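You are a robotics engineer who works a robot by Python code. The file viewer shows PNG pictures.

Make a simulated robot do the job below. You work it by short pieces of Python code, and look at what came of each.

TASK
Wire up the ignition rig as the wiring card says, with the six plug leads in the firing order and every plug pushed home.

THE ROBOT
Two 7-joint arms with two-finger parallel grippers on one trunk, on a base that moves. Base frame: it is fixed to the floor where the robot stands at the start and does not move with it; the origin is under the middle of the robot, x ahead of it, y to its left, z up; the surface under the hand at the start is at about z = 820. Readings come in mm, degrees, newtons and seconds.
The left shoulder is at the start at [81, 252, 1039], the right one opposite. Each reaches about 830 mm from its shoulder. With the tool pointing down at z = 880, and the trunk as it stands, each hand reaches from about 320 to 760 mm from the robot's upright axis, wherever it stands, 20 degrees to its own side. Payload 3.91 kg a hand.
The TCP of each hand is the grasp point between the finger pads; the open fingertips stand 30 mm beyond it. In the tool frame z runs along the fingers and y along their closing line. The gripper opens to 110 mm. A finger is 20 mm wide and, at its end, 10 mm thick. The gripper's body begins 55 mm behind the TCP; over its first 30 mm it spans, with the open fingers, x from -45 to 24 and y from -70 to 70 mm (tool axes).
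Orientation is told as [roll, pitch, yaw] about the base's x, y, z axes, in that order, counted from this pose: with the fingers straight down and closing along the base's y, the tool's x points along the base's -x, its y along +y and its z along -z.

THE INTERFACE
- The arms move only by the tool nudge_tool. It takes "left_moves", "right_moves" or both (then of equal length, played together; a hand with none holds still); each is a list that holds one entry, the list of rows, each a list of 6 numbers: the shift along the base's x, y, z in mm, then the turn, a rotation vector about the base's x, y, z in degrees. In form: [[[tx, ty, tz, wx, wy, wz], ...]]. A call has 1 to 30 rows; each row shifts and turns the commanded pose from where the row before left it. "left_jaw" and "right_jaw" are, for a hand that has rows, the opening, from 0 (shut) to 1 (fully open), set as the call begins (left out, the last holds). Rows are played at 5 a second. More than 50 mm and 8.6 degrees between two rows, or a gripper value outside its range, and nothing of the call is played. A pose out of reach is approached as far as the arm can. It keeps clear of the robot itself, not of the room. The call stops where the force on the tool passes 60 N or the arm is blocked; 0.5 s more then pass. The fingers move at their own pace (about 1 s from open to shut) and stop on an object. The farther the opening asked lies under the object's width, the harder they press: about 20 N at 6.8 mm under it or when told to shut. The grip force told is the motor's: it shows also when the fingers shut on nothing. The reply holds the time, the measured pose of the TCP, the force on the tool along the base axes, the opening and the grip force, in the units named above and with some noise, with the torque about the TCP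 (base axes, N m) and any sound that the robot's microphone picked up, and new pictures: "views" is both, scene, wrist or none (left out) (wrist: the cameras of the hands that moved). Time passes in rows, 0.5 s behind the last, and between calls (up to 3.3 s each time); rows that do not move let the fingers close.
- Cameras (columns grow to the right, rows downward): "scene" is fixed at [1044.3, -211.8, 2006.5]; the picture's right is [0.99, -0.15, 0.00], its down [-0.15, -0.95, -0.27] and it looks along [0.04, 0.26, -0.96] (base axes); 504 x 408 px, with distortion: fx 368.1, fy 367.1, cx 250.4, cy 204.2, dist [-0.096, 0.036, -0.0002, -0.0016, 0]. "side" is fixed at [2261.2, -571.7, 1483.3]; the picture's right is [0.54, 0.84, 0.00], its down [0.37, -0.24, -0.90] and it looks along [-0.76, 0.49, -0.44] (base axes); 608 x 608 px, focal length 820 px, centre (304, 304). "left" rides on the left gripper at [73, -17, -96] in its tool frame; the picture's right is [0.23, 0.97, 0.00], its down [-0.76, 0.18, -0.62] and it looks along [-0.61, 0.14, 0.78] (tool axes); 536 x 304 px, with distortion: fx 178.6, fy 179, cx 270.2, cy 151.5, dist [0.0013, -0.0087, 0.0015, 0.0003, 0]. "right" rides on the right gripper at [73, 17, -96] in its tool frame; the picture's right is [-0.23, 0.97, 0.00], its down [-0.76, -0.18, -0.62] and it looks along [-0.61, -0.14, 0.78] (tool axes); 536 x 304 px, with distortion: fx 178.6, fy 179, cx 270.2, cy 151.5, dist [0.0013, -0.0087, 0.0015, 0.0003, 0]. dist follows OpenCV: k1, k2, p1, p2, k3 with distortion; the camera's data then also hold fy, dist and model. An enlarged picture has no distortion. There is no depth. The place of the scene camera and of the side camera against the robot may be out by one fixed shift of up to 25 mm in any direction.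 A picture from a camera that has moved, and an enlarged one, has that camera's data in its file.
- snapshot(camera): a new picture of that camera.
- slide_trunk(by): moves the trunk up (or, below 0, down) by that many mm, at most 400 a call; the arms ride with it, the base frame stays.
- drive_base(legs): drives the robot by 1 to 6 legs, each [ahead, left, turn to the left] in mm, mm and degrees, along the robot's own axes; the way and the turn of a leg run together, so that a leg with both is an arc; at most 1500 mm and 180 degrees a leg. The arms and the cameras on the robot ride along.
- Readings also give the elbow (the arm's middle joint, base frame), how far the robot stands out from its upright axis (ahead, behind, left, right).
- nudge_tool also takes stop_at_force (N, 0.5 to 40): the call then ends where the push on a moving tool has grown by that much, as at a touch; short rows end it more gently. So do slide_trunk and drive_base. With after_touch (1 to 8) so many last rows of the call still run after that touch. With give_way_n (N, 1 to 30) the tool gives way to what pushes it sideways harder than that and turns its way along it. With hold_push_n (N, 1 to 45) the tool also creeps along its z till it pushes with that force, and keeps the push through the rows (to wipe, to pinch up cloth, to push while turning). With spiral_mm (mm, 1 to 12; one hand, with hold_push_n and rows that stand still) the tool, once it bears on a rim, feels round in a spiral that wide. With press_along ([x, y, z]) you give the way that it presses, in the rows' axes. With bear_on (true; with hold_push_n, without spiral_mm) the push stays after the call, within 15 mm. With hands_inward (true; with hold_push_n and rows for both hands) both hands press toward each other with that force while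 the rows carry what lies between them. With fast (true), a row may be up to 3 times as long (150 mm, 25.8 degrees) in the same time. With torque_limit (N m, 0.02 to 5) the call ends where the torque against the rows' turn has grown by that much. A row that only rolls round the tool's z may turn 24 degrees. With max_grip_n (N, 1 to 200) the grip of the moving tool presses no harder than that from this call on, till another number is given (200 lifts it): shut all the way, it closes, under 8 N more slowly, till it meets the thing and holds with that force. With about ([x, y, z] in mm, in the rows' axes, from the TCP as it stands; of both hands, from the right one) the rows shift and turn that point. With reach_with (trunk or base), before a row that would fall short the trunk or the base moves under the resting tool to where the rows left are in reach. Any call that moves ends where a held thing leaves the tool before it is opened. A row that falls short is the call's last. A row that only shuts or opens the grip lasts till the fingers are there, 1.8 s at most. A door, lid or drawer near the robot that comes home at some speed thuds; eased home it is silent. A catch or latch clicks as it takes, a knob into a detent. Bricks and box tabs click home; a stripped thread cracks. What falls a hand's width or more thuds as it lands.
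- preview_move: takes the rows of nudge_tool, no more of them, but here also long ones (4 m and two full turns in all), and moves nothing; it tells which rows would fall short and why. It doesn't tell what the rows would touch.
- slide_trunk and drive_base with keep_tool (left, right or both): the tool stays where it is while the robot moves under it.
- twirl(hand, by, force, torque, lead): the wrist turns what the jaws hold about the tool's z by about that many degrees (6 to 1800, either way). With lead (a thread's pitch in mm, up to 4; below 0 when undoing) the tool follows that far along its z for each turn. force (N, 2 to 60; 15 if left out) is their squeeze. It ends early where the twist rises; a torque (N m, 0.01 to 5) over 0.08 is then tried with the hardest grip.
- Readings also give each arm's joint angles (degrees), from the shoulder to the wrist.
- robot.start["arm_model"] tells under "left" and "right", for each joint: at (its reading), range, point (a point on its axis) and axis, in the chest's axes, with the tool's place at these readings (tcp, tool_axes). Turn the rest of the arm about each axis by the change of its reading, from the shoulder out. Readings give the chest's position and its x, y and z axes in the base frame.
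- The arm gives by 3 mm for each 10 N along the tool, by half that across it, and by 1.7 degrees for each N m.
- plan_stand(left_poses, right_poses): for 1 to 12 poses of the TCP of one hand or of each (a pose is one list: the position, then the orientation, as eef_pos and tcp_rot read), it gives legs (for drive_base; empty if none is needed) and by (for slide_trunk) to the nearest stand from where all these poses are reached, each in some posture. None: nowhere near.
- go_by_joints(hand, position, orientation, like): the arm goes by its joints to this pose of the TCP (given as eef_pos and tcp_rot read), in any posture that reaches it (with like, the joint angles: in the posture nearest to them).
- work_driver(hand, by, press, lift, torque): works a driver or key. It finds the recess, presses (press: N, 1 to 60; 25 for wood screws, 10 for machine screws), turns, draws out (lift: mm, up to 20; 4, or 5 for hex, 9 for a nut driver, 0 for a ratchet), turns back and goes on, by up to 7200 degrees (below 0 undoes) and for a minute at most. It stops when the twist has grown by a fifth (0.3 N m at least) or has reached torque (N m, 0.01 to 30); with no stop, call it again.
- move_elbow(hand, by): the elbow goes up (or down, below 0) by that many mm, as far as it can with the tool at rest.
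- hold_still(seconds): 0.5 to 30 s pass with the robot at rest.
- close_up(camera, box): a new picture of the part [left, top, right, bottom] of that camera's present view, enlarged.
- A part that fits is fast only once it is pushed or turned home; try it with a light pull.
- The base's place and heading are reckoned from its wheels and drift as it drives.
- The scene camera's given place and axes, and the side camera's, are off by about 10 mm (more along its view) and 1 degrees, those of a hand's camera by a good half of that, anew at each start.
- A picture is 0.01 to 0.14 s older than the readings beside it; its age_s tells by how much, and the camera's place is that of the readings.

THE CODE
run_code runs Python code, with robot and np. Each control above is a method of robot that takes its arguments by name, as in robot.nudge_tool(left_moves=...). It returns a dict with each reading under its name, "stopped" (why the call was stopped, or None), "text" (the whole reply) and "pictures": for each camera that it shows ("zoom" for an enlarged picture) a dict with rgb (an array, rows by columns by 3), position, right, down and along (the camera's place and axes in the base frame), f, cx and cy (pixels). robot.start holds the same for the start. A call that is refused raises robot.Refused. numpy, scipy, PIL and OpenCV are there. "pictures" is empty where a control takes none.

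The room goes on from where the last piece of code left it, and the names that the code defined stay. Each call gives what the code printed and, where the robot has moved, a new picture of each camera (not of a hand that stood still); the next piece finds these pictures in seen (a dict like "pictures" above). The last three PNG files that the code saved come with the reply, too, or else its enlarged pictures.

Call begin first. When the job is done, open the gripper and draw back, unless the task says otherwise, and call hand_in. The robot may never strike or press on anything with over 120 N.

Request:
begin()

```text
The code runs in /workdir/runs/start0.
clock: 0.0
left_eef_pos: [532.7, 238.4, 993.8]
left_tcp_rot: [0.0, 0.0, -0.1]
left_force: [0.2, 0.4, -0.1]
left_ft_torque: [0.02, 0.03, 0.02]
left_finger_gap: 110.0
left_grasp_force: 0.1
left_joint angles: [123.8, 40.9, -64.8, 95.4, 92.7, -115.2, 55.1]
left_elbow: [348.6, 448.7, 1054.3]
right_eef_pos: [503.4, -190.0, 1037.3]
right_tcp_rot: [0.0, -0.1, 0.0]
right_force: [-0.5, -0.3, -0.8]
right_ft_torque: [0.02, 0.02, 0.01]
right_finger_gap: 109.9
right_grasp_force: 0.0
right_joint angles: [131.9, 36.5, -68.3, 97.7, 101.0, -115.2, 65.0]
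right_elbow: [360.0, -425.7, 1086.4]
trunk travel left (down, up): [-300.0, 214.0]
robot x, y, heading: [-1.4, 1.0, -0.1]
stands out: [585.0, 316.0, 528.0, 504.0]
chest position: [64.0, 0.7, 1049.0]
chest axes: [[0.8328, 0.0, -0.5536], [0.0, 1.0, 0.0], [0.5536, 0.0, 0.8328]]
at 0 s; pictures: scene, right, left, side
```

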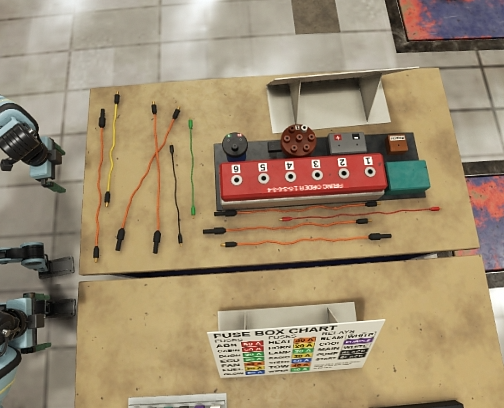

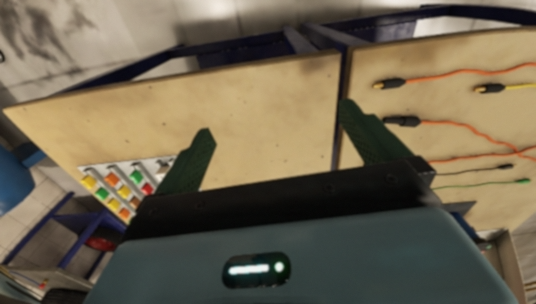

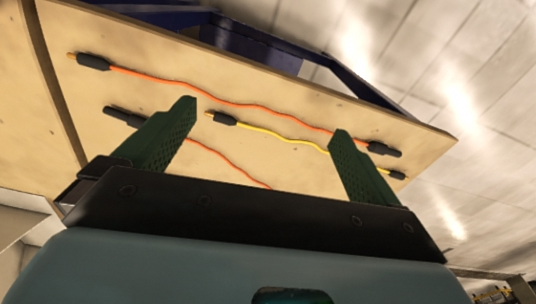

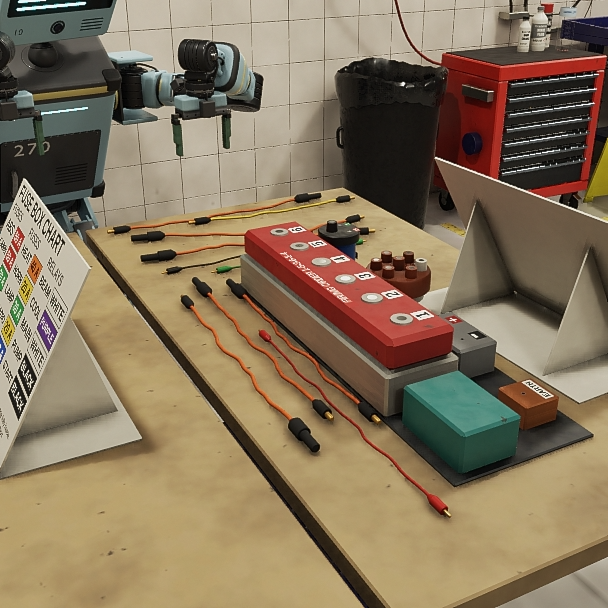

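```python
import cv2, json
from PIL import Image
print(robot.start.keys())
print(robot.start['arm_model'])
def save(p,name):
    Image.fromarray(p['rgb']).save(name)
r=robot.close_up(camera='scene',box=[205,105,345,215]); save(r['pictures']['zoom'],'a.png')
print({k:v for k,v in r['pictures']['zoom'].items() if k!='rgb'}, r['pictures']['zoom']['rgb'].shape)
r=robot.close_up(camera='scene',box=[310,105,450,215]); save(r['pictures']['zoom'],'b.png')
r=robot.close_up(camera='side',box=[280,200,520,400]); save(r['pictures']['zoom'],'c.png')
print({k:v for k,v in robot.start['pictures']['scene'].items() if k!='rgb'})
```

```text
dict_keys(['stopped', 'text', 'clock', 'left_eef_pos', 'left_tcp_rot', 'left_force', 'left_ft_torque', 'left_finger_gap', 'left_grasp_force', 'left_joint angles', 'left_elbow', 'right_eef_pos', 'right_tcp_rot', 'right_force', 'right_ft_torque', 'right_finger_gap', 'right_grasp_force', 'right_joint angles', 'right_elbow', 'trunk travel left (down, up)', 'robot x, y, heading', 'stands out', 'chest position', 'chest axes', 'pictures', 'arm_model'])
{'left': {'at': [123.77, 40.93, -64.8, 95.44, 92.7, -115.17, 55.15], 'range': [[-66.0, 170.0], [-23.0, 147.0], [-147.0, 147.0], [2.0, 144.0], [-164.0, 164.0], [-115.0, 115.0], [-172.0, 172.0]], 'point': [[20.0, 182.0, 0.0], [20.0, 252.0, 0.0], [82.7, 317.4, 41.9], [236.7, 449.5, 160.3], [275.4, 394.1, 237.7], [316.2, 239.0, 371.5], [346.6, 239.0, 325.7]], 'axis': [[0.0, -1.0, 0.0], [-0.5559, 0.0, 0.8313], [-0.6281, -0.6551, -0.42], [0.7348, -0.3217, -0.5971], [-0.1954, 0.7427, -0.6405], [-0.6834, -0.5715, -0.4543], [-0.5536, 0.0, 0.8328]], 'slides': [False, False, False, False, False, False, False], 'tcp': [421.4, 239.0, 213.3], 'tool_axes': [[-0.8328, 0.0, -0.5536], [0.0, 1.0, 0.0], [0.5536, 0.0, -0.8328]]},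 'right': {'at': [131.9, 36.46, -68.32, 97.74, 101.04, -115.16, 65.01], 'range': [[-66.0, 170.0], [-23.0, 147.0], [-147.0, 147.0], [2.0, 144.0], [-164.0, 164.0], [-115.0, 115.0], [-172.0, 172.0]], 'point': [[20.0, -182.0, 0.0], [20.0, -252.0, 0.0], [79.8, -311.3, 53.6], [224.2, -427.4, 198.1], [250.7, -361.3, 272.2], [267.9, -189.9, 390.4], [298.4, -189.9, 344.6]], 'axis': [[0.0, -1.0, 0.0], [0.6678, 0.0, -0.7443], [0.5986, -0.5943, 0.5371], [-0.784, -0.2971, 0.5451], [0.0823, 0.8206, 0.5656], [0.7541, -0.4223, 0.503], [0.5548, -0.0004, -0.832]], 'slides': [False, False, False, False, False, False, False], 'tcp': [373.3, -190.0, 232.3], 'tool_axes': [[-0.832, -0.0001, -0.5548], [0.0002, 1.0, -0.0004], [0.5548, -0.0004, -0.832]]}}
{'position': array([1044.3, -211.8, 2006.5]), 'right': array([ 0.988 , -0.1544,  0.    ]), 'down': array([-0.1487, -0.952 , -0.2676]), 'along': array([ 0.0413,  0.2644, -0.9635]), 'f': 1309.5, 'cx': 162.3, 'cy': 364.0, 'age_s': 0.068} (408, 504, 3)
{'position': array([1044.3, -211.8, 2006.5]), 'right': array([ 0.988 , -0.1544,  0.    ]), 'down': array([-0.1487, -0.952 , -0.2676]), 'along': array([ 0.0413,  0.2644, -0.9635]), 'f': 368.1, 'cx': 250.4, 'cy': 204.2, 'fy': 367.1, 'dist': array([-0.096 ,  0.036 , -0.0002, -0.0016,  0.    ]), 'model': 'radial', 'age_s': 0.068}
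at 0 s; pictures: a.png, b.png, c.png
```

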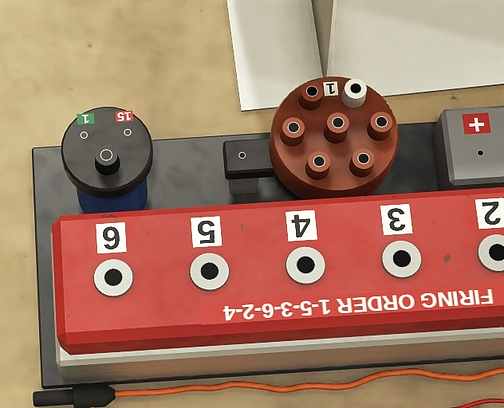

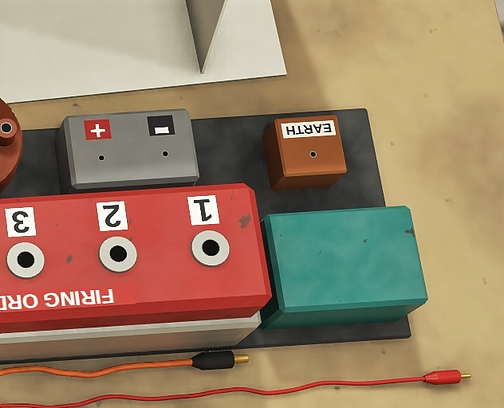

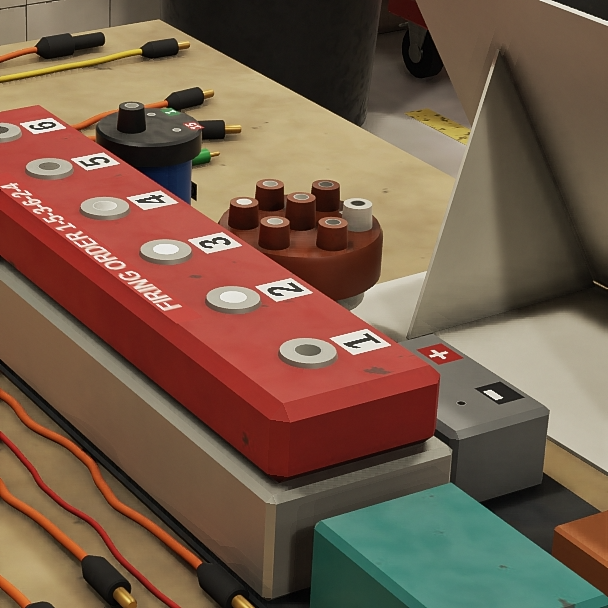

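```python
r=robot.close_up(camera='scene',box=[80,80,215,190]); save(r['pictures']['zoom'],'a.png')
r=robot.close_up(camera='scene',box=[80,165,215,275]); save(r['pictures']['zoom'],'b.png')
r=robot.close_up(camera='scene',box=[195,130,455,290]); save(r['pictures']['zoom'],'c.png')
```

```text
at 0 s; pictures: a.png, b.png, c.png
```

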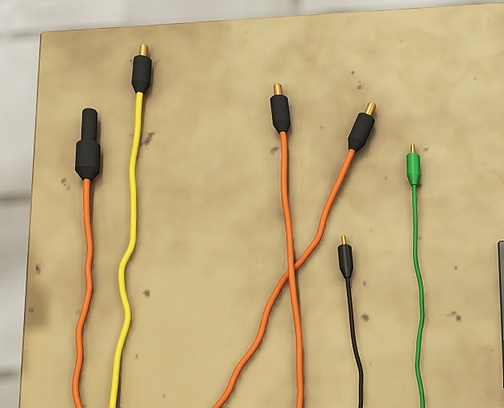

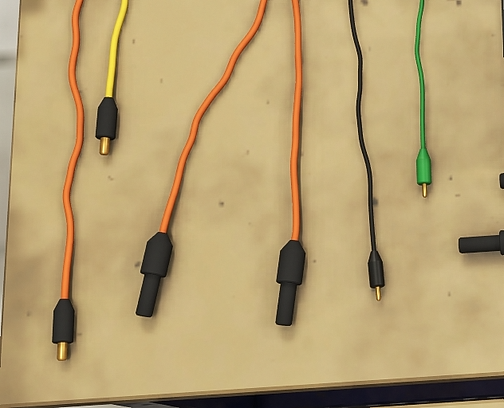

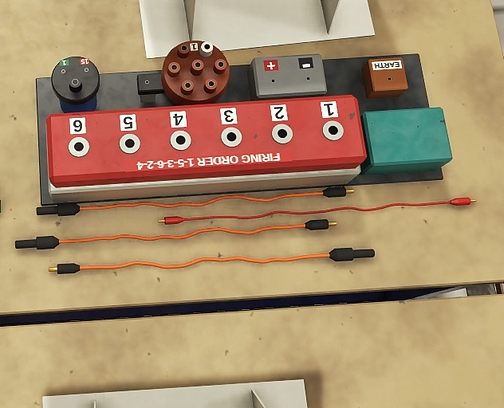

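```python
r=robot.close_up(camera='scene',box=[250,40,420,150]); save(r['pictures']['zoom'],'a.png')
r=robot.close_up(camera='side',box=[300,0,608,308]); save(r['pictures']['zoom'],'b.png')
r=robot.close_up(camera='side',box=[80,150,380,450]); save(r['pictures']['zoom'],'c.png')
```

```text
at 0 s; pictures: a.png, b.png, c.png
```

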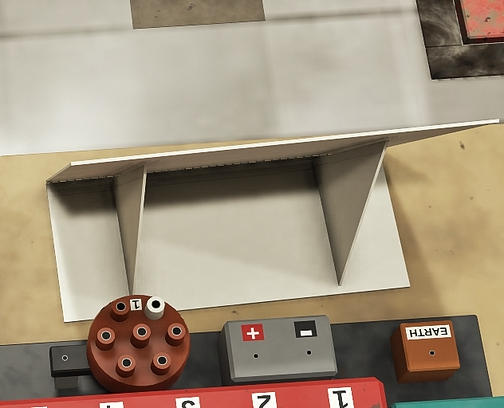

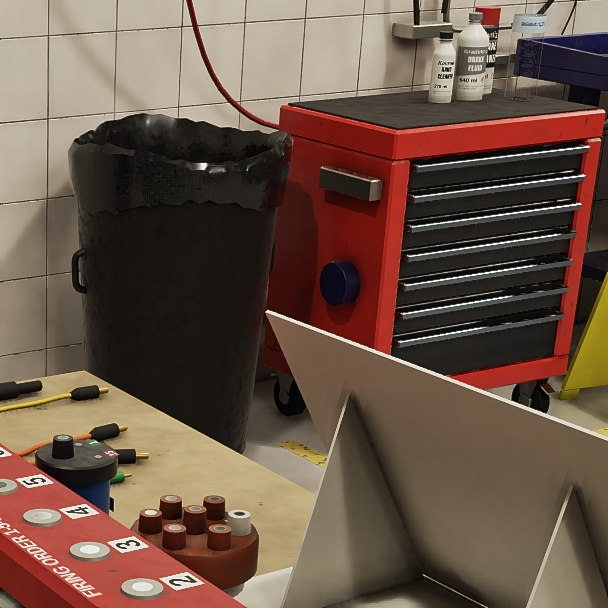

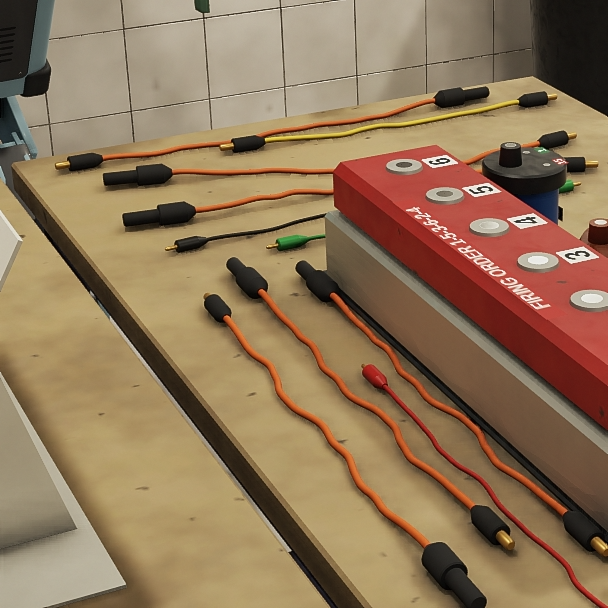

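```python
def ray(p,u,v):
    if 'dist' in p and p.get('dist') is not None:
        K=np.array([[p['f'],0,p['cx']],[0,p.get('fy',p['f']),p['cy']],[0,0,1.]])
        x,y=cv2.undistortPointsIter(np.array([[[u,v]]],float),K,np.array(p['dist'],float),None,None,(3,50,1e-9))[0,0]
    else:
        x=(u-p['cx'])/p['f']; y=(v-p['cy'])/p.get('fy',p['f'])
    d=x*np.array(p['right'])+y*np.array(p['down'])+np.array(p['along'])
    return np.array(p['position'],float), d/np.linalg.norm(d)
def onz(p,u,v,z):
    o,d=ray(p,u,v); return o+d*(z-o[2])/d[2]
def proj(p,X):
    X=np.atleast_2d(np.array(X,float))-np.array(p['position'])
    c=np.stack([X@np.array(p['right']),X@np.array(p['down']),X@np.array(p['along'])],1)
    x=c[:,0]/c[:,2]; y=c[:,1]/c[:,2]
    if 'dist' in p and p.get('dist') is not None:
        k1,k2,p1,p2,k3=p['dist']; r2=x*x+y*y; k=1+k1*r2+k2*r2**2+k3*r2**3
        x,y=x*k+2*p1*x*y+p2*(r2+2*x*x), y*k+p1*(r2+2*y*y)+2*p2*x*y
    return np.squeeze(np.stack([p['cx']+p['f']*x,p['cy']+p.get('fy',p['f'])*y],1))
def tri(rays):
    A=np.zeros((3,3));b=np.zeros(3)
    for o,d in rays:
        M=np.eye(3)-np.outer(d,d);A+=M;b+=M@o
    X=np.linalg.solve(A,b)
    return X,[float(np.linalg.norm(np.cross(X-o,d))) for o,d in rays]
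np.set_printoptions(precision=1,suppress=True,linewidth=160)
S=robot.start['pictures']['scene']; D=robot.start['pictures']['side']
for n,uv in dict(tl=(91,89),bl=(79,275),tr=(439,68),br=(479,248),t2=(78,282),t2r=(481,256),cardbaseL=(272,131),cardbaseR=(388,123),cardfL=(266,84),).items():
    print(n,onz(S,*uv,820))
for n,(a,b) in dict(w6=((236.6,179.6),(279.5,231.6)),w1=((370,171),(401.5,319)),coil=((234.4,146.8),(332,221.5)),white=((304,128.6),(421.5,260)),cardtopL=((270,81),(436,158)),tablecorner=((91,89),(343,187)),tb=((79,275),(86,231)),earth=((397,146),(524,393))).items():
    print(n,tri([ray(S,*a),ray(D,*b)]))
for n,uv in dict(bin=(390,230),cab=(500,215),cab2=(575,208)).items():
    print(n,onz(D,*uv,0))
for uv in [(397,52),(504,52),(385,0)]: print(onz(S,*uv,0))
```

```text
tl [572.7 652.1 820. ]
bl [509.9 -36.5 820. ]
tr [1905.4  544.7  820. ]
br [1830.8 -156.2  820. ]
t2 [505.6 -58.6 820. ]
t2r [1829.4 -183.3  820. ]
cardbaseL [1213.   369.7  820. ]
cardbaseR [1637.3  340.   820. ]
cardfL [1224.6  564.8  820. ]
w6 (array([1058.7,  156.9,  952.3]), [3.7888348688369815, 3.7888348688370406])
w1 (array([1464. ,  116.9,  958.8]), [7.2186300648259705, 7.218630064826055])
coil (array([1067.8,  265.8,  952.9]), [2.8914387364390066, 2.8914387364387784])
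white (array([1294.6,  295. ,  948.7]), [4.690038218138925, 4.690038218138597])
cardtopL (array([1196.4,  397.2, 1085.3]), [2.060107733209385, 2.0601077332092474])
tablecorner (array([572.8, 646.2, 822.5]), [3.614915256419026, 3.6149152564191214])
tb (array([508.8, -34.6, 816.7]), [1.471463233843397, 1.4714632338434306])
earth (array([1612.2,  218.5,  878.1]), [5.818651854632427, 5.81865185463253])
bin [-807.7 1936.1    0. ]
cab [-666.7 2572.5    0. ]
cab2 [-525.6 3000.3    0. ]
[2252.6 1224.8    0. ]
[3002.7 1135.7   -0. ]
[2294.8 1664.9    0. ]
at 0 s; pictures: none, as the robot has not moved
```

```python
import time
print([m for m in dir(robot) if not m.startswith('_')])
r=robot.preview_move(left_moves=[[[100,0,-100,0,0,0]]+[[50,0,0,0,0,0]]*8])
print(r['text'])
r=robot.plan_stand(left_poses=[[1000,50,860,0,0,0]])
print(r['text'])
r=robot.plan_stand(left_poses=[[1300,250,1000,0,0,-90]])
print(r['text'])
```

```text
['Refused', 'start']
left hand would fall short: row 3, 4, 5, 6, 7, 8, 9 (row 3: the arm is stretched; short by 11.0 mm and 0.0 degrees; no clear posture reaches the last pose from here; it does with the base 450.0 mm ahead and 0.0 to the left; with reach_with the robot looks for a place from which the rows are in reach)
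legs: [[225.0, 75.0, 0.0], [0.0, 0.0, -60.0]]
by: 0.0
legs: [[900.0, 675.0, 0.0], [0.0, 0.0, -90.0]]
by: 0.0
at 0 s; pictures: scene, side
```

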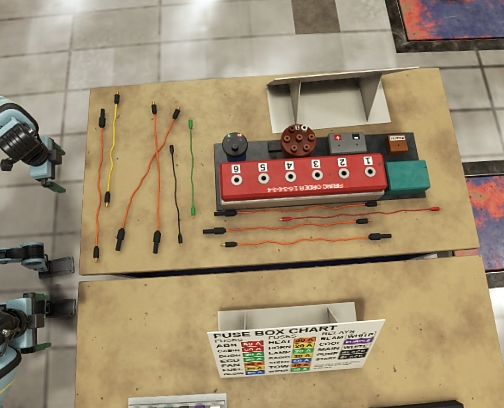

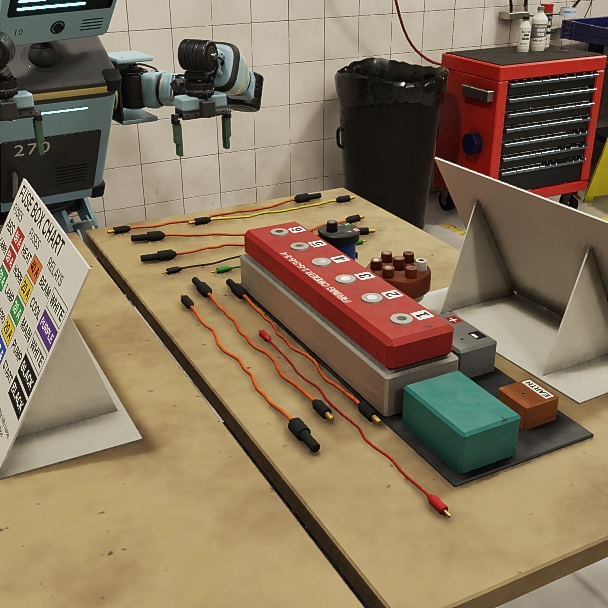

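```python
from scipy.spatial.transform import Rotation as Rot
R0=np.diag([-1.,1,-1])
def rpy2R(rpy): return Rot.from_euler('xyz',rpy,degrees=True).as_matrix()@R0
def R2rpy(R): return Rot.from_matrix(R@R0).as_euler('xyz',degrees=True)
def rv(v): return Rot.from_rotvec(np.array(v,float),degrees=True).as_matrix()
last=dict(robot.start)
def upd(r):
    for k,v in r.items():
        if k!='pictures': last[k]=v
    return r
def pose(h): return np.array(last[h+'_eef_pos'],float), rpy2R(last[h+'_tcp_rot'])
def mkrows(p0,Ra,p1,Rb,step=40,astep=7.5,nmin=1):
    w=Rot.from_matrix(Rb@Ra.T).as_rotvec(degrees=True); d=np.array(p1,float)-p0
    n=int(max(nmin,np.ceil(np.linalg.norm(d)/step),np.ceil(np.linalg.norm(w)/astep)))
    return [[float(x) for x in np.r_[d/n,w/n]] for _ in range(n)]
def st(h=None):
    for a in ([h] if h else ['left','right']):
        print(a,'p',np.array(last[a+'_eef_pos']),'rpy',np.array(last[a+'_tcp_rot']),'F',np.array(last[a+'_force']),'gap',last[a+'_finger_gap'],'gf',last[a+'_grasp_force'],'q',np.round(last[a+'_joint angles']),'el',np.round(last[a+'_elbow']))
    print('base',last['robot x, y, heading'],'trunk',last['trunk travel left (down, up)'],'out',last['stands out'],'t',last['clock'])
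def play(h,rows,jaw=None,**kw):
    r=None
    for i in range(0,len(rows),30):
        a={h+'_moves':[rows[i:i+30]]}
        if jaw is not None: a[h+'_jaw']=float(jaw)
        r=upd(robot.nudge_tool(**a,**kw))
        if r['stopped']:
            print('STOPPED:',r['stopped']); break
    return r
def mv(h,p=None,R=None,jaw=None,step=40,astep=7.5,nmin=1,**kw):
    p0,Ra=pose(h)
    if p is None: p=p0
    if R is None: R=Ra
    r=play(h,mkrows(p0,Ra,p,R,step,astep,nmin),jaw,**kw)
    p1,Rb=pose(h)
    e=np.linalg.norm(p1-p); ea=np.degrees(Rot.from_matrix(Rb@R.T).magnitude())
    if e>3 or ea>2: print('  mv err',round(e,1),round(ea,1))
    return r
def prev(h,p,R):
    p0,Ra=pose(h)
    return robot.preview_move(**{h+'_moves':[mkrows(p0,Ra,p,R,100,15)]})['text']
r=upd(robot.slide_trunk(by=200)); print(r['text'])
```

```text
clock: 3.1
left_eef_pos: [533.5, 239.4, 1192.6]
left_tcp_rot: [0.0, 0.2, 0.1]
left_force: [0.1, -0.1, 0.3]
left_ft_torque: [-0.02, -0.01, -0.03]
left_finger_gap: 110.0
left_grasp_force: 0.1
left_joint angles: [100.2, 33.0, -64.0, 78.1, 83.9, -115.0, 43.8]
left_elbow: [311.6, 408.4, 1254.4]
right_eef_pos: [504.2, -189.9, 1234.7]
right_tcp_rot: [0.0, 0.1, 0.0]
right_force: [0.4, 0.4, 0.1]
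right_ft_torque: [0.01, 0.02, -0.01]
right_finger_gap: 109.9
right_grasp_force: 0.1
right_joint angles: [107.9, 30.2, -69.1, 81.9, 93.0, -115.0, 53.4]
right_elbow: [313.7, -393.7, 1292.3]
trunk travel left (down, up): [-500.0, 14.0]
robot x, y, heading: [-1.3, 1.0, -0.1]
stands out: [587.0, 280.0, 490.0, 473.0]
chest position: [-2.6, -0.0, 1250.1]
chest axes: [[0.9819, 0.0, -0.1894], [0.0, 1.0, 0.0], [0.1894, 0.0, 0.9819]]
at 3 s; pictures: scene, right, left, side
```

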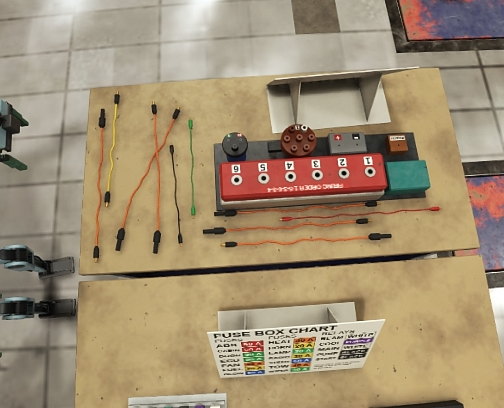

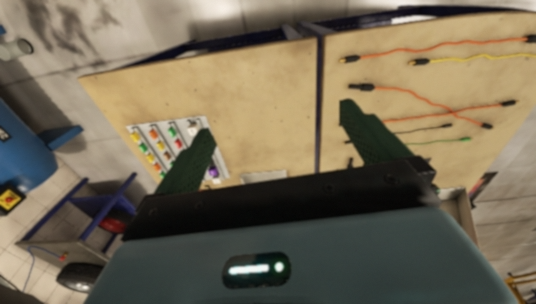

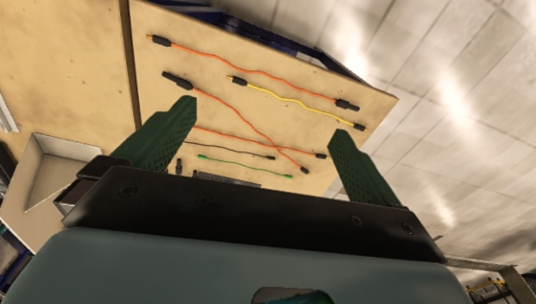

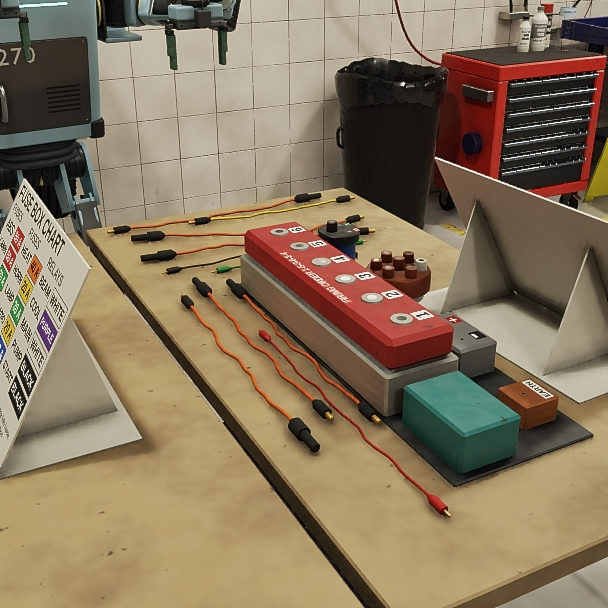

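```python
R=rpy2R([0,-45,40])
print(prev('left',np.array([520,380,1250]),R))
mv('left',np.array([520,380,1250]),R); st()
r=robot.snapshot(camera='left'); 
def up(p,name,rot=True,s=2):
    im=p['rgb']
    if rot: im=im[::-1,::-1]
    Image.fromarray(cv2.resize(np.ascontiguousarray(im),None,fx=s,fy=s,interpolation=cv2.INTER_CUBIC)).save(name)
up(r['pictures']['left'],'a.png')
```

```text
every row is in reach
  mv err 3.3 0.3
left p [ 518.3  379.7 1252.8] rpy [ -0.1 -45.1  39.8] F [-0.2 -0.6 -0.3] gap 110.0 gf 0.0 q [ 110.   56.  -78.  108.   55. -104.   80.] el [ 220.  514. 1290.]
right p [ 503.  -190.3 1236. ] rpy [0. 0. 0.] F [-0.4 -1.2  1.7] gap 109.9 gf 0.0 q [ 108.   30.  -69.   82.   93. -115.   53.] el [ 314. -395. 1296.]
base [-1.4, 1.0, -0.1] trunk [-500.0, 14.0] out [582.0, 280.0, 585.0, 473.0] t 5.2
at 5 s; pictures: scene, left, side, a.png
```

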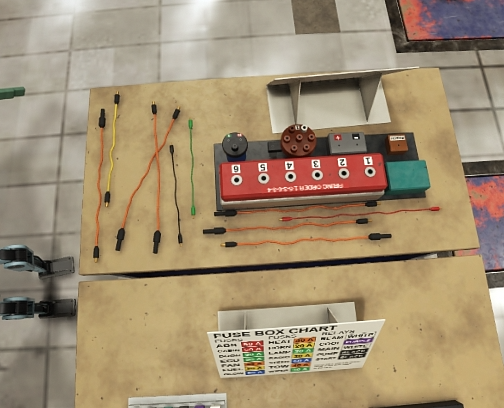

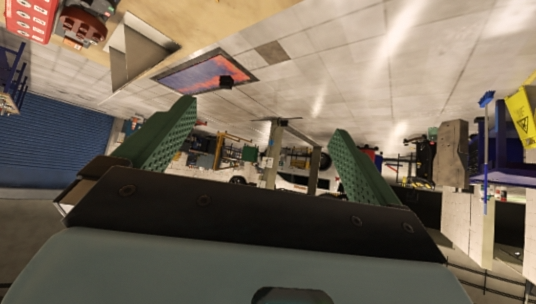

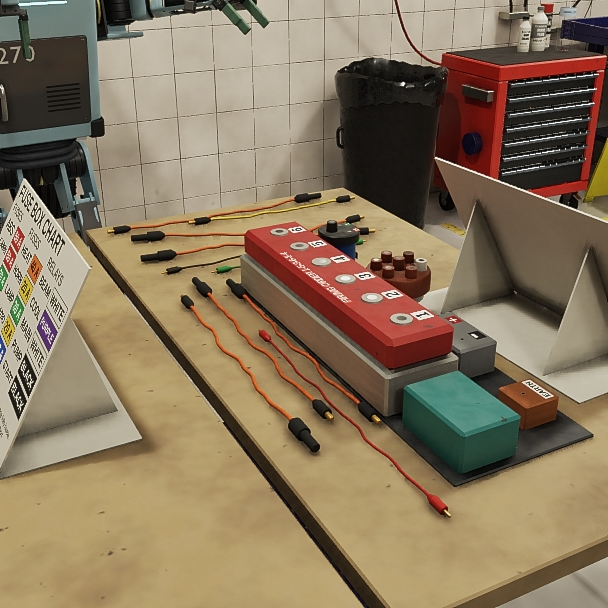

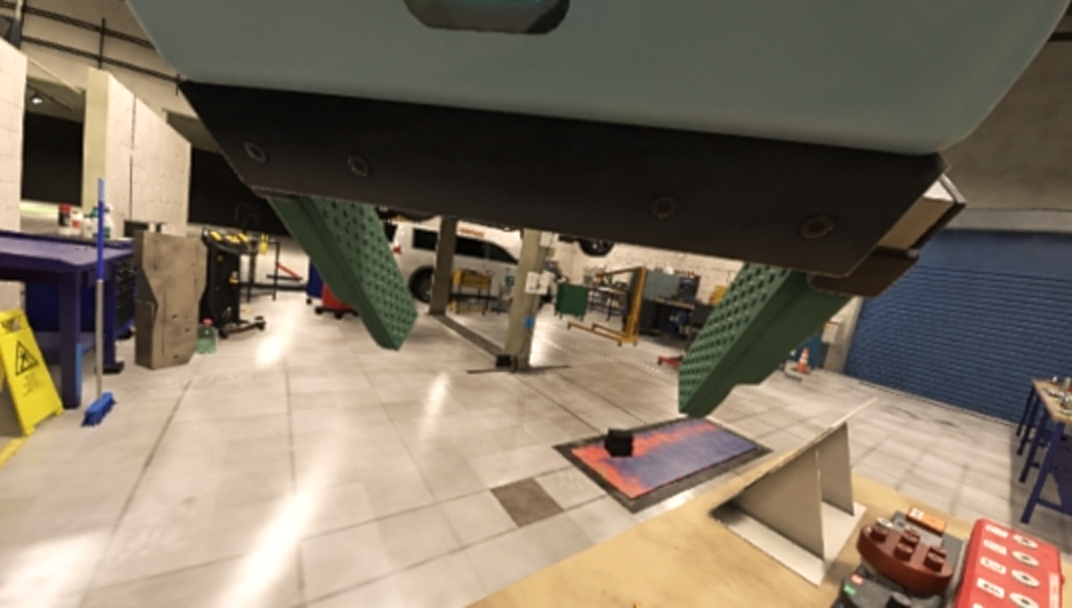

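```python
mv('left',np.array([480,220,1240]),rpy2R([0,0,0]))
r=upd(robot.drive_base(legs=[[0,1300,0],[1450,0,0],[0,0,-95]])); print(r['stopped']); st()
```

```text
None
left p [1688.3  857.4 1238.5] rpy [  0.4  -0.2 -90.6] F [-0.9 -0.6  0.9] gap 110.0 gf 0.1 q [ 119.   38.  -87.   88.  104. -105.   52.] el [1906. 1062. 1342.]
right p [1279.3  841.  1237.5] rpy [  0.1  -0.1 -90.4] F [-0.5  0.2 -0.2] gap 109.9 gf 0.1 q [ 108.   30.  -69.   82.   93. -115.   53.] el [1075. 1034. 1295.]
base [1476.9, 1342.8, -91.0] trunk [-501.0, 13.0] out [555.0, 280.0, 504.0, 473.0] t 29.6
at 30 s; pictures: scene, right, left, side
```

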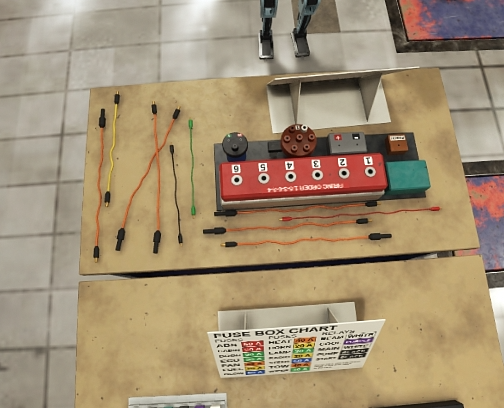

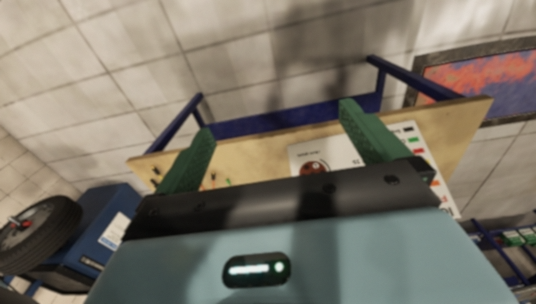

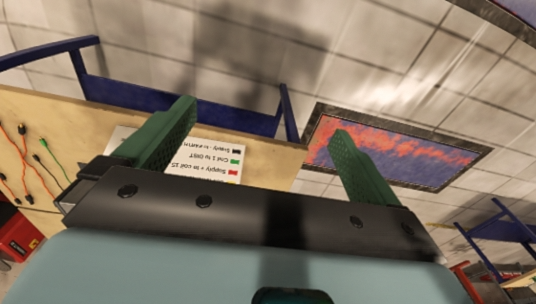

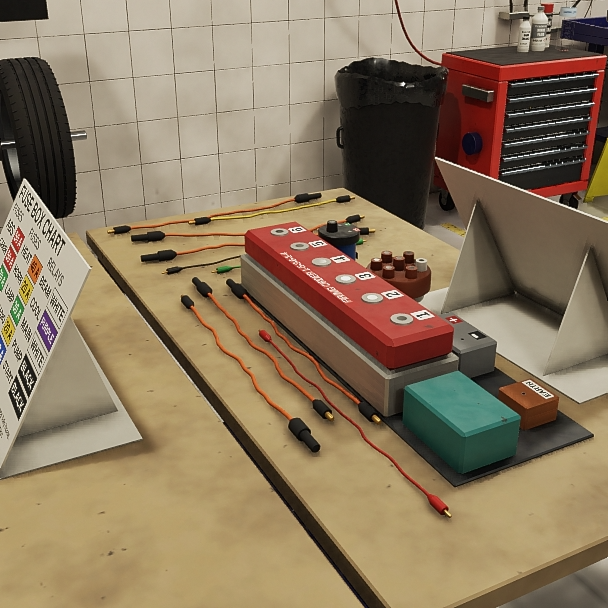

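```python
R=rpy2R([0,-38,-95]); p=np.array([1500,730,1210])
print(prev('left',p,R))
mv('right',np.array([1200,860,1240]))
mv('left',p,R); st()
r=robot.snapshot(camera='left'); up(r['pictures']['left'],'a.png')
```

```text
every row is in reach
  mv err 3.6 0.4
left p [1497.6  729.1 1212.5] rpy [  0.2 -37.7 -94.9] F [-0.9 -0.2  0. ] gap 110.0 gf 0.0 q [115.  13. -92.  76.  70. -76.  62.] el [1771. 1005. 1324.]
right p [1200.5  861.3 1238.9] rpy [  0.   -0.1 -90.4] F [ 0.5  0.6 -1. ] gap 109.9 gf 0.1 q [ 118.   44.  -85.   88.  103. -107.   46.] el [1011. 1084. 1331.]
base [1476.9, 1342.7, -91.0] trunk [-501.0, 13.0] out [644.0, 280.0, 363.0, 531.0] t 32.9
at 33 s; pictures: scene, right, left, side, a.png
```

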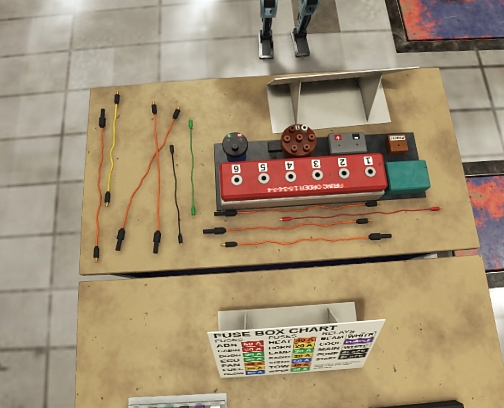

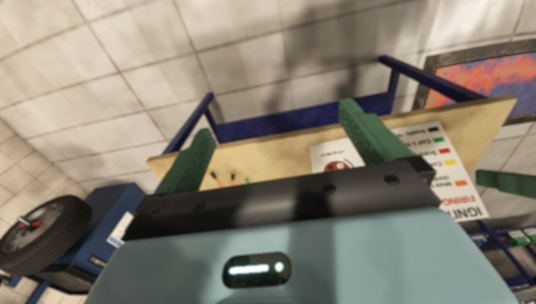

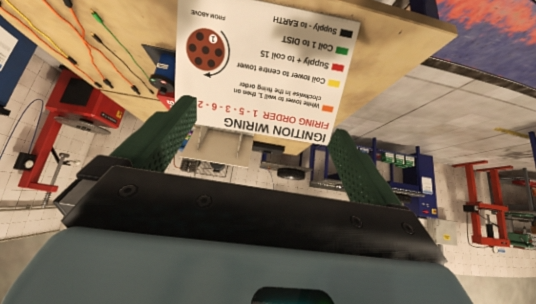

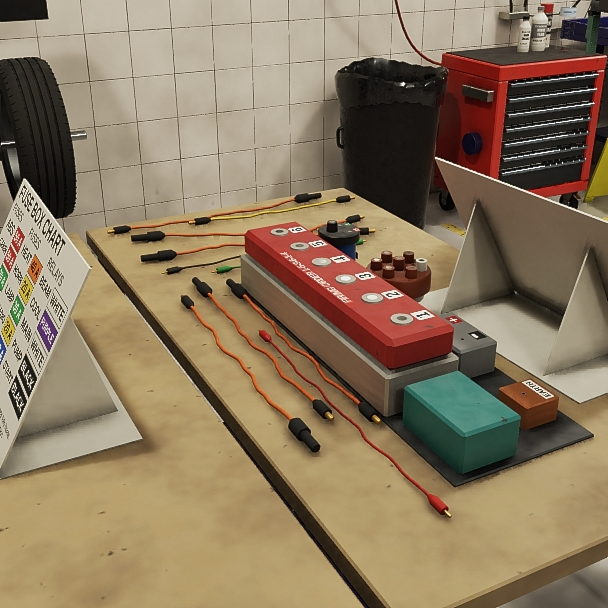

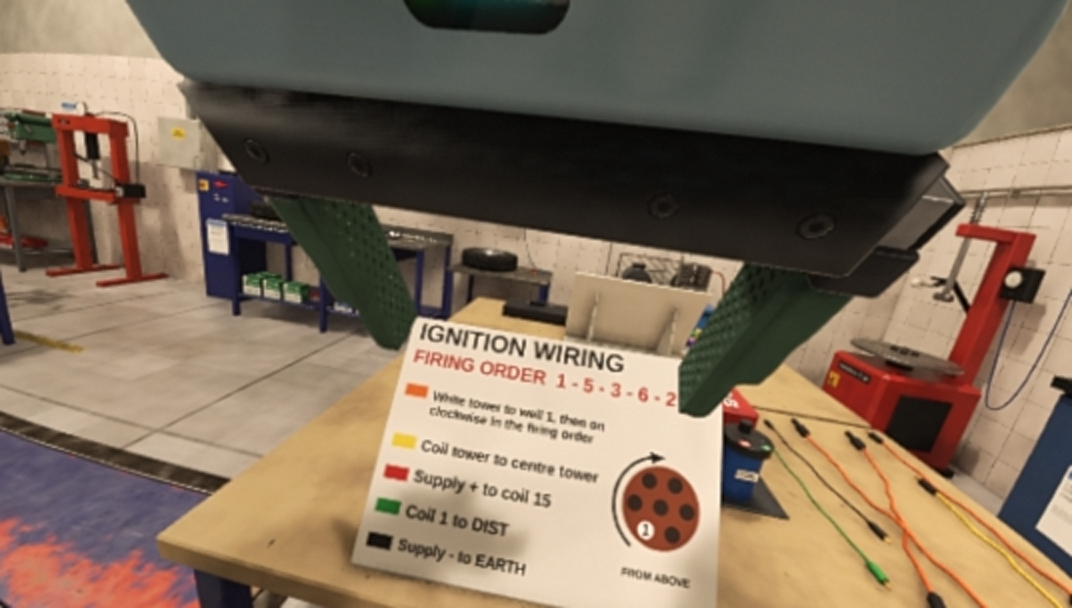

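```python
mv('left',np.array([1450,720,1235]),rpy2R([0,-42,-95]))
r=robot.close_up(camera='left',box=[160,0,370,140]); up(r['pictures']['zoom'],'a.png')
card=r['pictures']['zoom']
```

```text
at 34 s; pictures: scene, left, side, a.png
```

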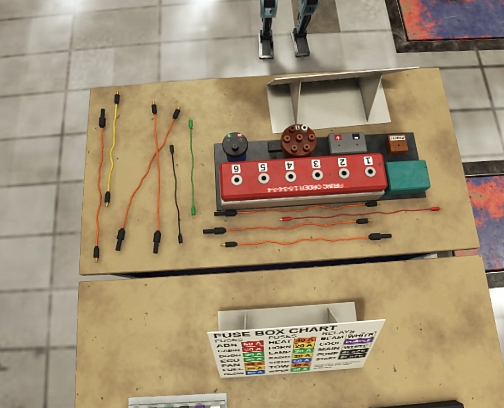

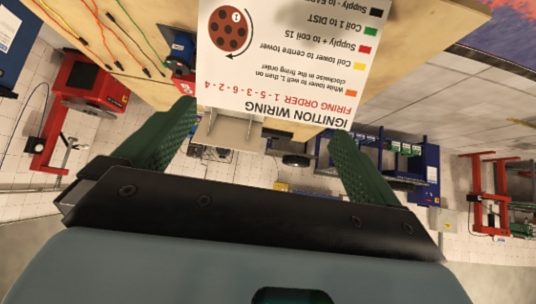

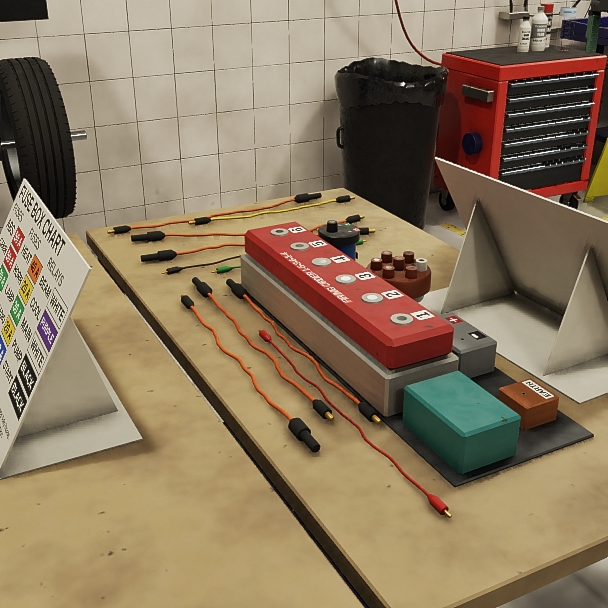

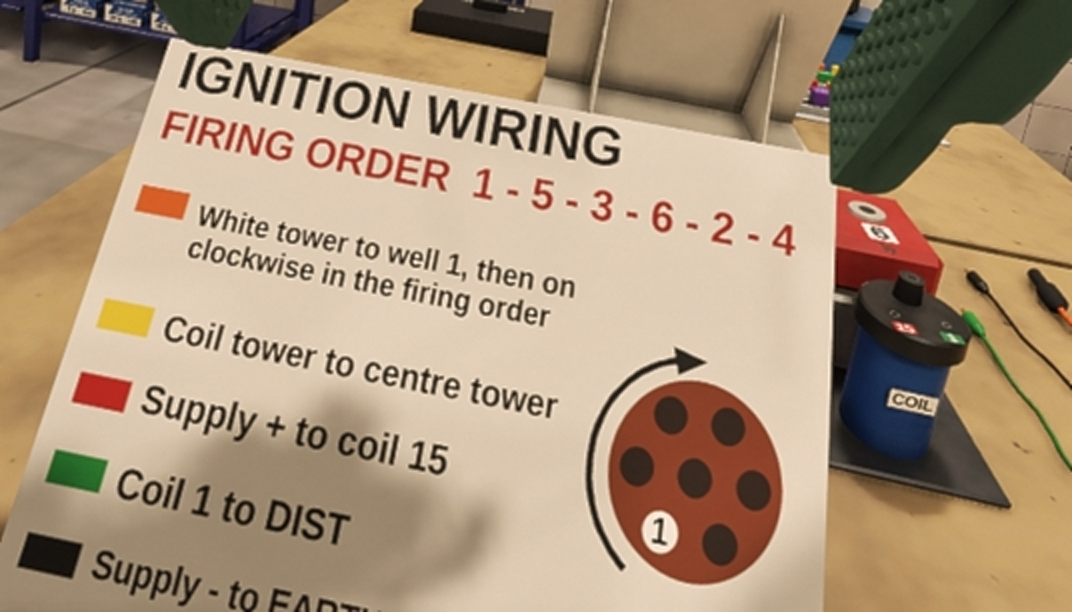

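```python
for z in (0,100,200): print(z,onz(S,266,57,z),onz(S,302,57,z))
mv('left',np.array([1700,850,1240]),rpy2R([0,0,-91]))
mv('right',np.array([1330,900,1200]),rpy2R([-50,0,-91]) )
st()
r=robot.snapshot(camera='right'); up(r['pictures']['right'],'a.png')
r=robot.close_up(camera='scene',box=[220,0,360,113]); save(r['pictures']['zoom'],'b.png')
```

```text
0 [1383.8 1303.2    0. ] [1615.3 1269.3    0. ]
100 [1366.9 1227.7  100. ] [1586.9 1195.4  100. ]
200 [1350.  1152.2  200. ] [1558.4 1121.6  200. ]
  mv err 3.1 0.3
left p [1701.   849.2 1241.1] rpy [ -0.1  -0.3 -91.5] F [-0.2 -1.  -0.1] gap 110.0 gf 0.0 q [ 120.   39.  -88.   86.  104. -105.   49.] el [1910. 1060. 1340.]
right p [1332.9  901.  1200.3] rpy [-50.   -0.2 -91.2] F [-0.2 -1.  -0.5] gap 109.9 gf 0.0 q [ 138.    2. -126.   86.  112. -111.   64.] el [1234. 1051. 1432.]
base [1476.9, 1342.8, -91.0] trunk [-501.0, 13.0] out [543.0, 280.0, 507.0, 321.0] t 38.4
at 38 s; pictures: scene, right, left, side, a.png, b.png
```

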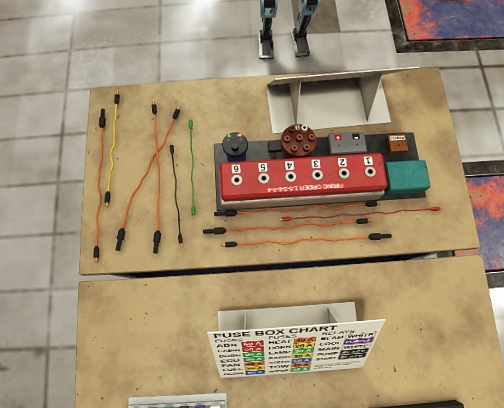

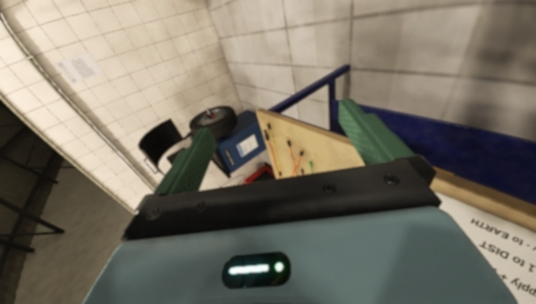

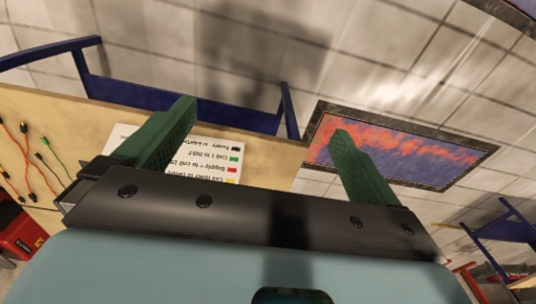

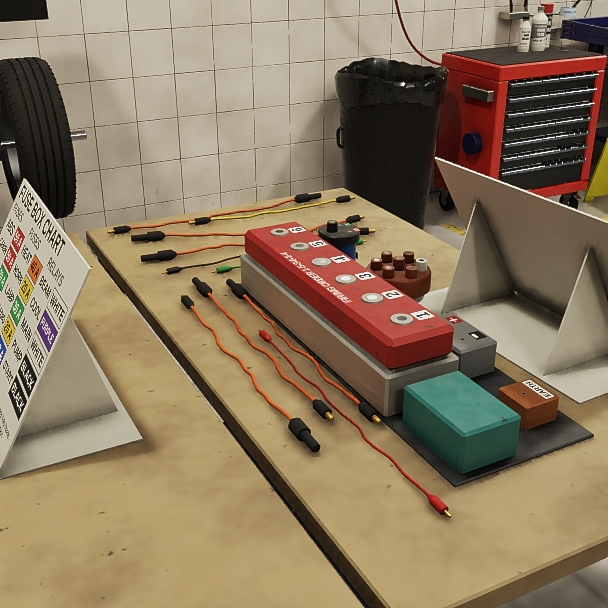

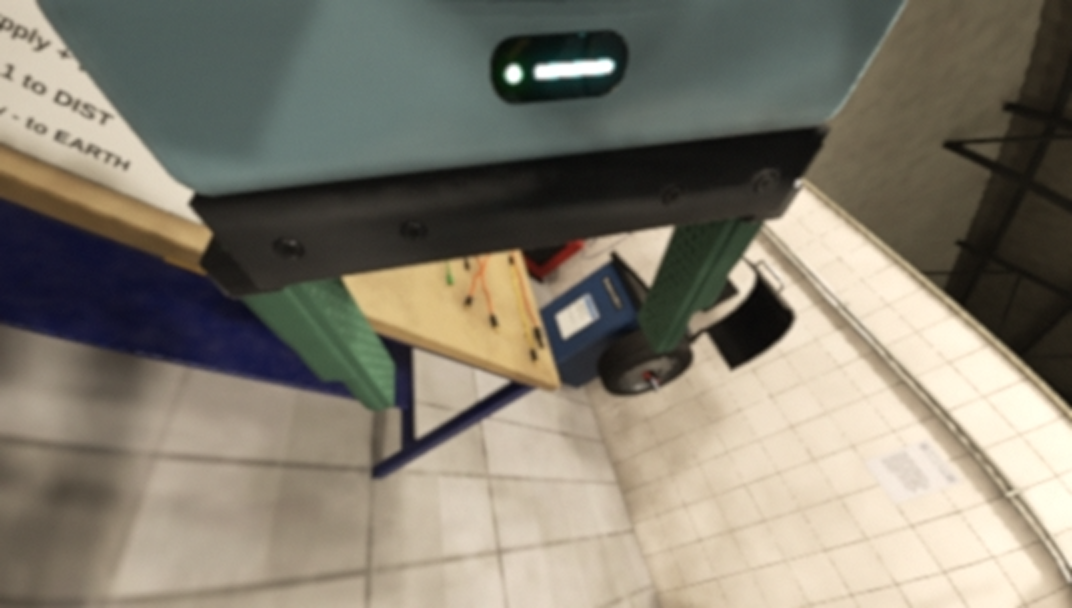

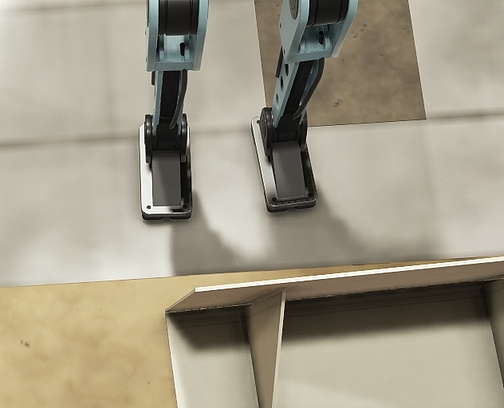

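```python
def drive_to(x,y,hd,**kw):
    bx,by,bh=last['robot x, y, heading']; c,s=np.cos(np.radians(bh)),np.sin(np.radians(bh))
    dx,dy=x-bx,y-by
    legs=[]
    if np.hypot(dx,dy)>3: legs.append([float(c*dx+s*dy),float(-s*dx+c*dy),0.])
    dh=(hd-bh+180)%360-180
    if abs(dh)>1: legs.append([0.,0.,float(dh)])
    if not legs: return
    r=upd(robot.drive_base(legs=legs,**kw))
    if r['stopped']: print('DRIVE STOPPED',r['stopped'])
    return r
mv('right',np.array([1250,860,1240]),rpy2R([0,0,-91]))
drive_to(1000,1000,-92); st()
```

```text
left p [1230.5  496.4 1239.9] rpy [ -0.2  -0.5 -91.4] F [ 0.8 -0.2  0.7] gap 110.0 gf 0.0 q [ 120.   39.  -88.   86.  104. -105.   48.] el [1437.  710. 1342.]
right p [ 777.9  506.4 1240.4] rpy [ -0.3   0.  -91.1] F [ 0.1 -0.3  0.6] gap 109.9 gf 0.1 q [ 136.   35. -113.   86.  119.  -91.   46.] el [ 579.  738. 1409.]
base [1003.0, 987.5, -90.7] trunk [-502.0, 12.0] out [542.0, 280.0, 506.0, 499.0] t 45.5
at 46 s; pictures: scene, right, left, side
```

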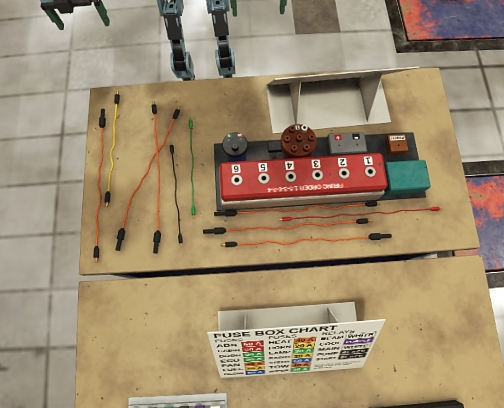

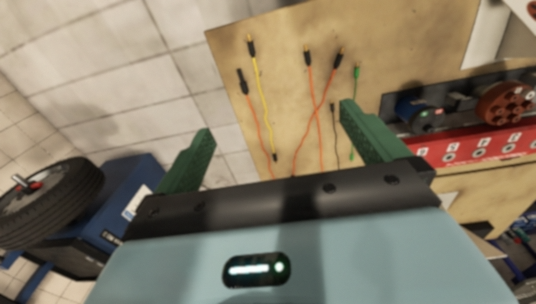

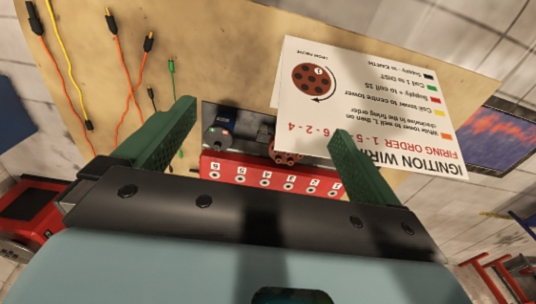

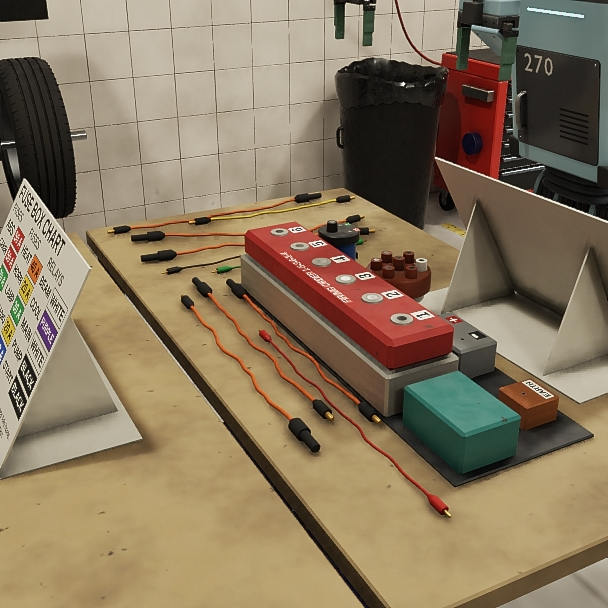

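```python
AM=robot.start['arm_model']
def _rot(ax,a):
    x,y,z=ax;c=np.cos(a);s=np.sin(a);C=1-c
    return np.array([[c+x*x*C,x*y*C-z*s,x*z*C+y*s],[y*x*C+z*s,c+y*y*C,y*z*C-x*s],[z*x*C-y*s,z*y*C+x*s,c+z*z*C]])
AX={h:np.array([np.array(a)/np.linalg.norm(a) for a in AM[h]['axis']]) for h in AM}
PT={h:np.array(AM[h]['point']) for h in AM}
QA={h:np.array(AM[h]['at']) for h in AM}
QR={h:np.array(AM[h]['range']) for h in AM}
def orth(M):
    u,s,v=np.linalg.svd(M); return u@v
TA={h:orth(np.array(AM[h]['tool_axes']).T) for h in AM}
def chest(): return np.array(last['chest position'],float), orth(np.array(last['chest axes']).T)
def fk(h,q,ch=None):
    cp,cR=ch if ch is not None else chest()
    R=cR.copy(); t=cp.copy(); pts=[];axs=[]
    for i in range(7):
        pts.append(R@PT[h][i]+t); axs.append(R@AX[h][i])
        Ri=_rot(AX[h][i],np.radians(q[i]-QA[h][i]))
        t=t+R@(PT[h][i]-Ri@PT[h][i]); R=R@Ri
    return R@np.array(AM[h]['tcp'])+t, R@TA[h], np.array(pts), np.array(axs)
for h in AM:
    p,R,pts,axs=fk(h,last[h+'_joint angles']); print(p,last[h+'_eef_pos'],R2rpy(R),last[h+'_tcp_rot'],pts[3],last[h+'_elbow'])
print(last['chest position'],last['chest axes'])
mv('right',np.array([900,560,1240]),rpy2R([45,0,-91]))
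st()
r=robot.snapshot(camera='right'); up(r['pictures']['right'],'a.png')
r=robot.close_up(camera='side',box=[420,0,608,188]); save(r['pictures']['zoom'],'b.png')
```

```text
[1231.   496.3 1240.4] [1230.5, 496.4, 1239.9] [ -0.3  -0.3 -91.4] [-0.2, -0.5, -91.4] [1438.7  709.5 1343.5] [1436.6, 710.0, 1342.2]
[ 778.   505.6 1241. ] [777.9, 506.4, 1240.4] [ -0.3   0.  -91.1] [-0.3, 0.0, -91.1] [ 581.   741.3 1410.4] [579.0, 738.0, 1409.0]
[1005.0, 996.1, 1253.6] [[-0.0105, -0.9845, -0.1749], [0.9999, -0.0106, -0.0005], [-0.0013, -0.1749, 0.9846]]
left p [1229.9  494.4 1240.9] rpy [ -0.2  -0.3 -91.5] F [ 0.1 -0.3  0. ] gap 110.0 gf 0.0 q [ 119.   39.  -88.   86.  104. -104.   48.] el [1438.  709. 1341.]
right p [ 899.5  558.5 1240.2] rpy [ 44.7   0.1 -91.3] F [-0.1  0.3  0.1] gap 109.9 gf 0.0 q [ 124.   47. -100.  106.  135.  -56.   51.] el [ 523.  753. 1348.]
base [1002.7, 987.3, -90.7] trunk [-502.0, 12.0] out [543.0, 280.0, 506.0, 547.0] t 48.0
at 48 s; pictures: scene, right, side, a.png, b.png
```

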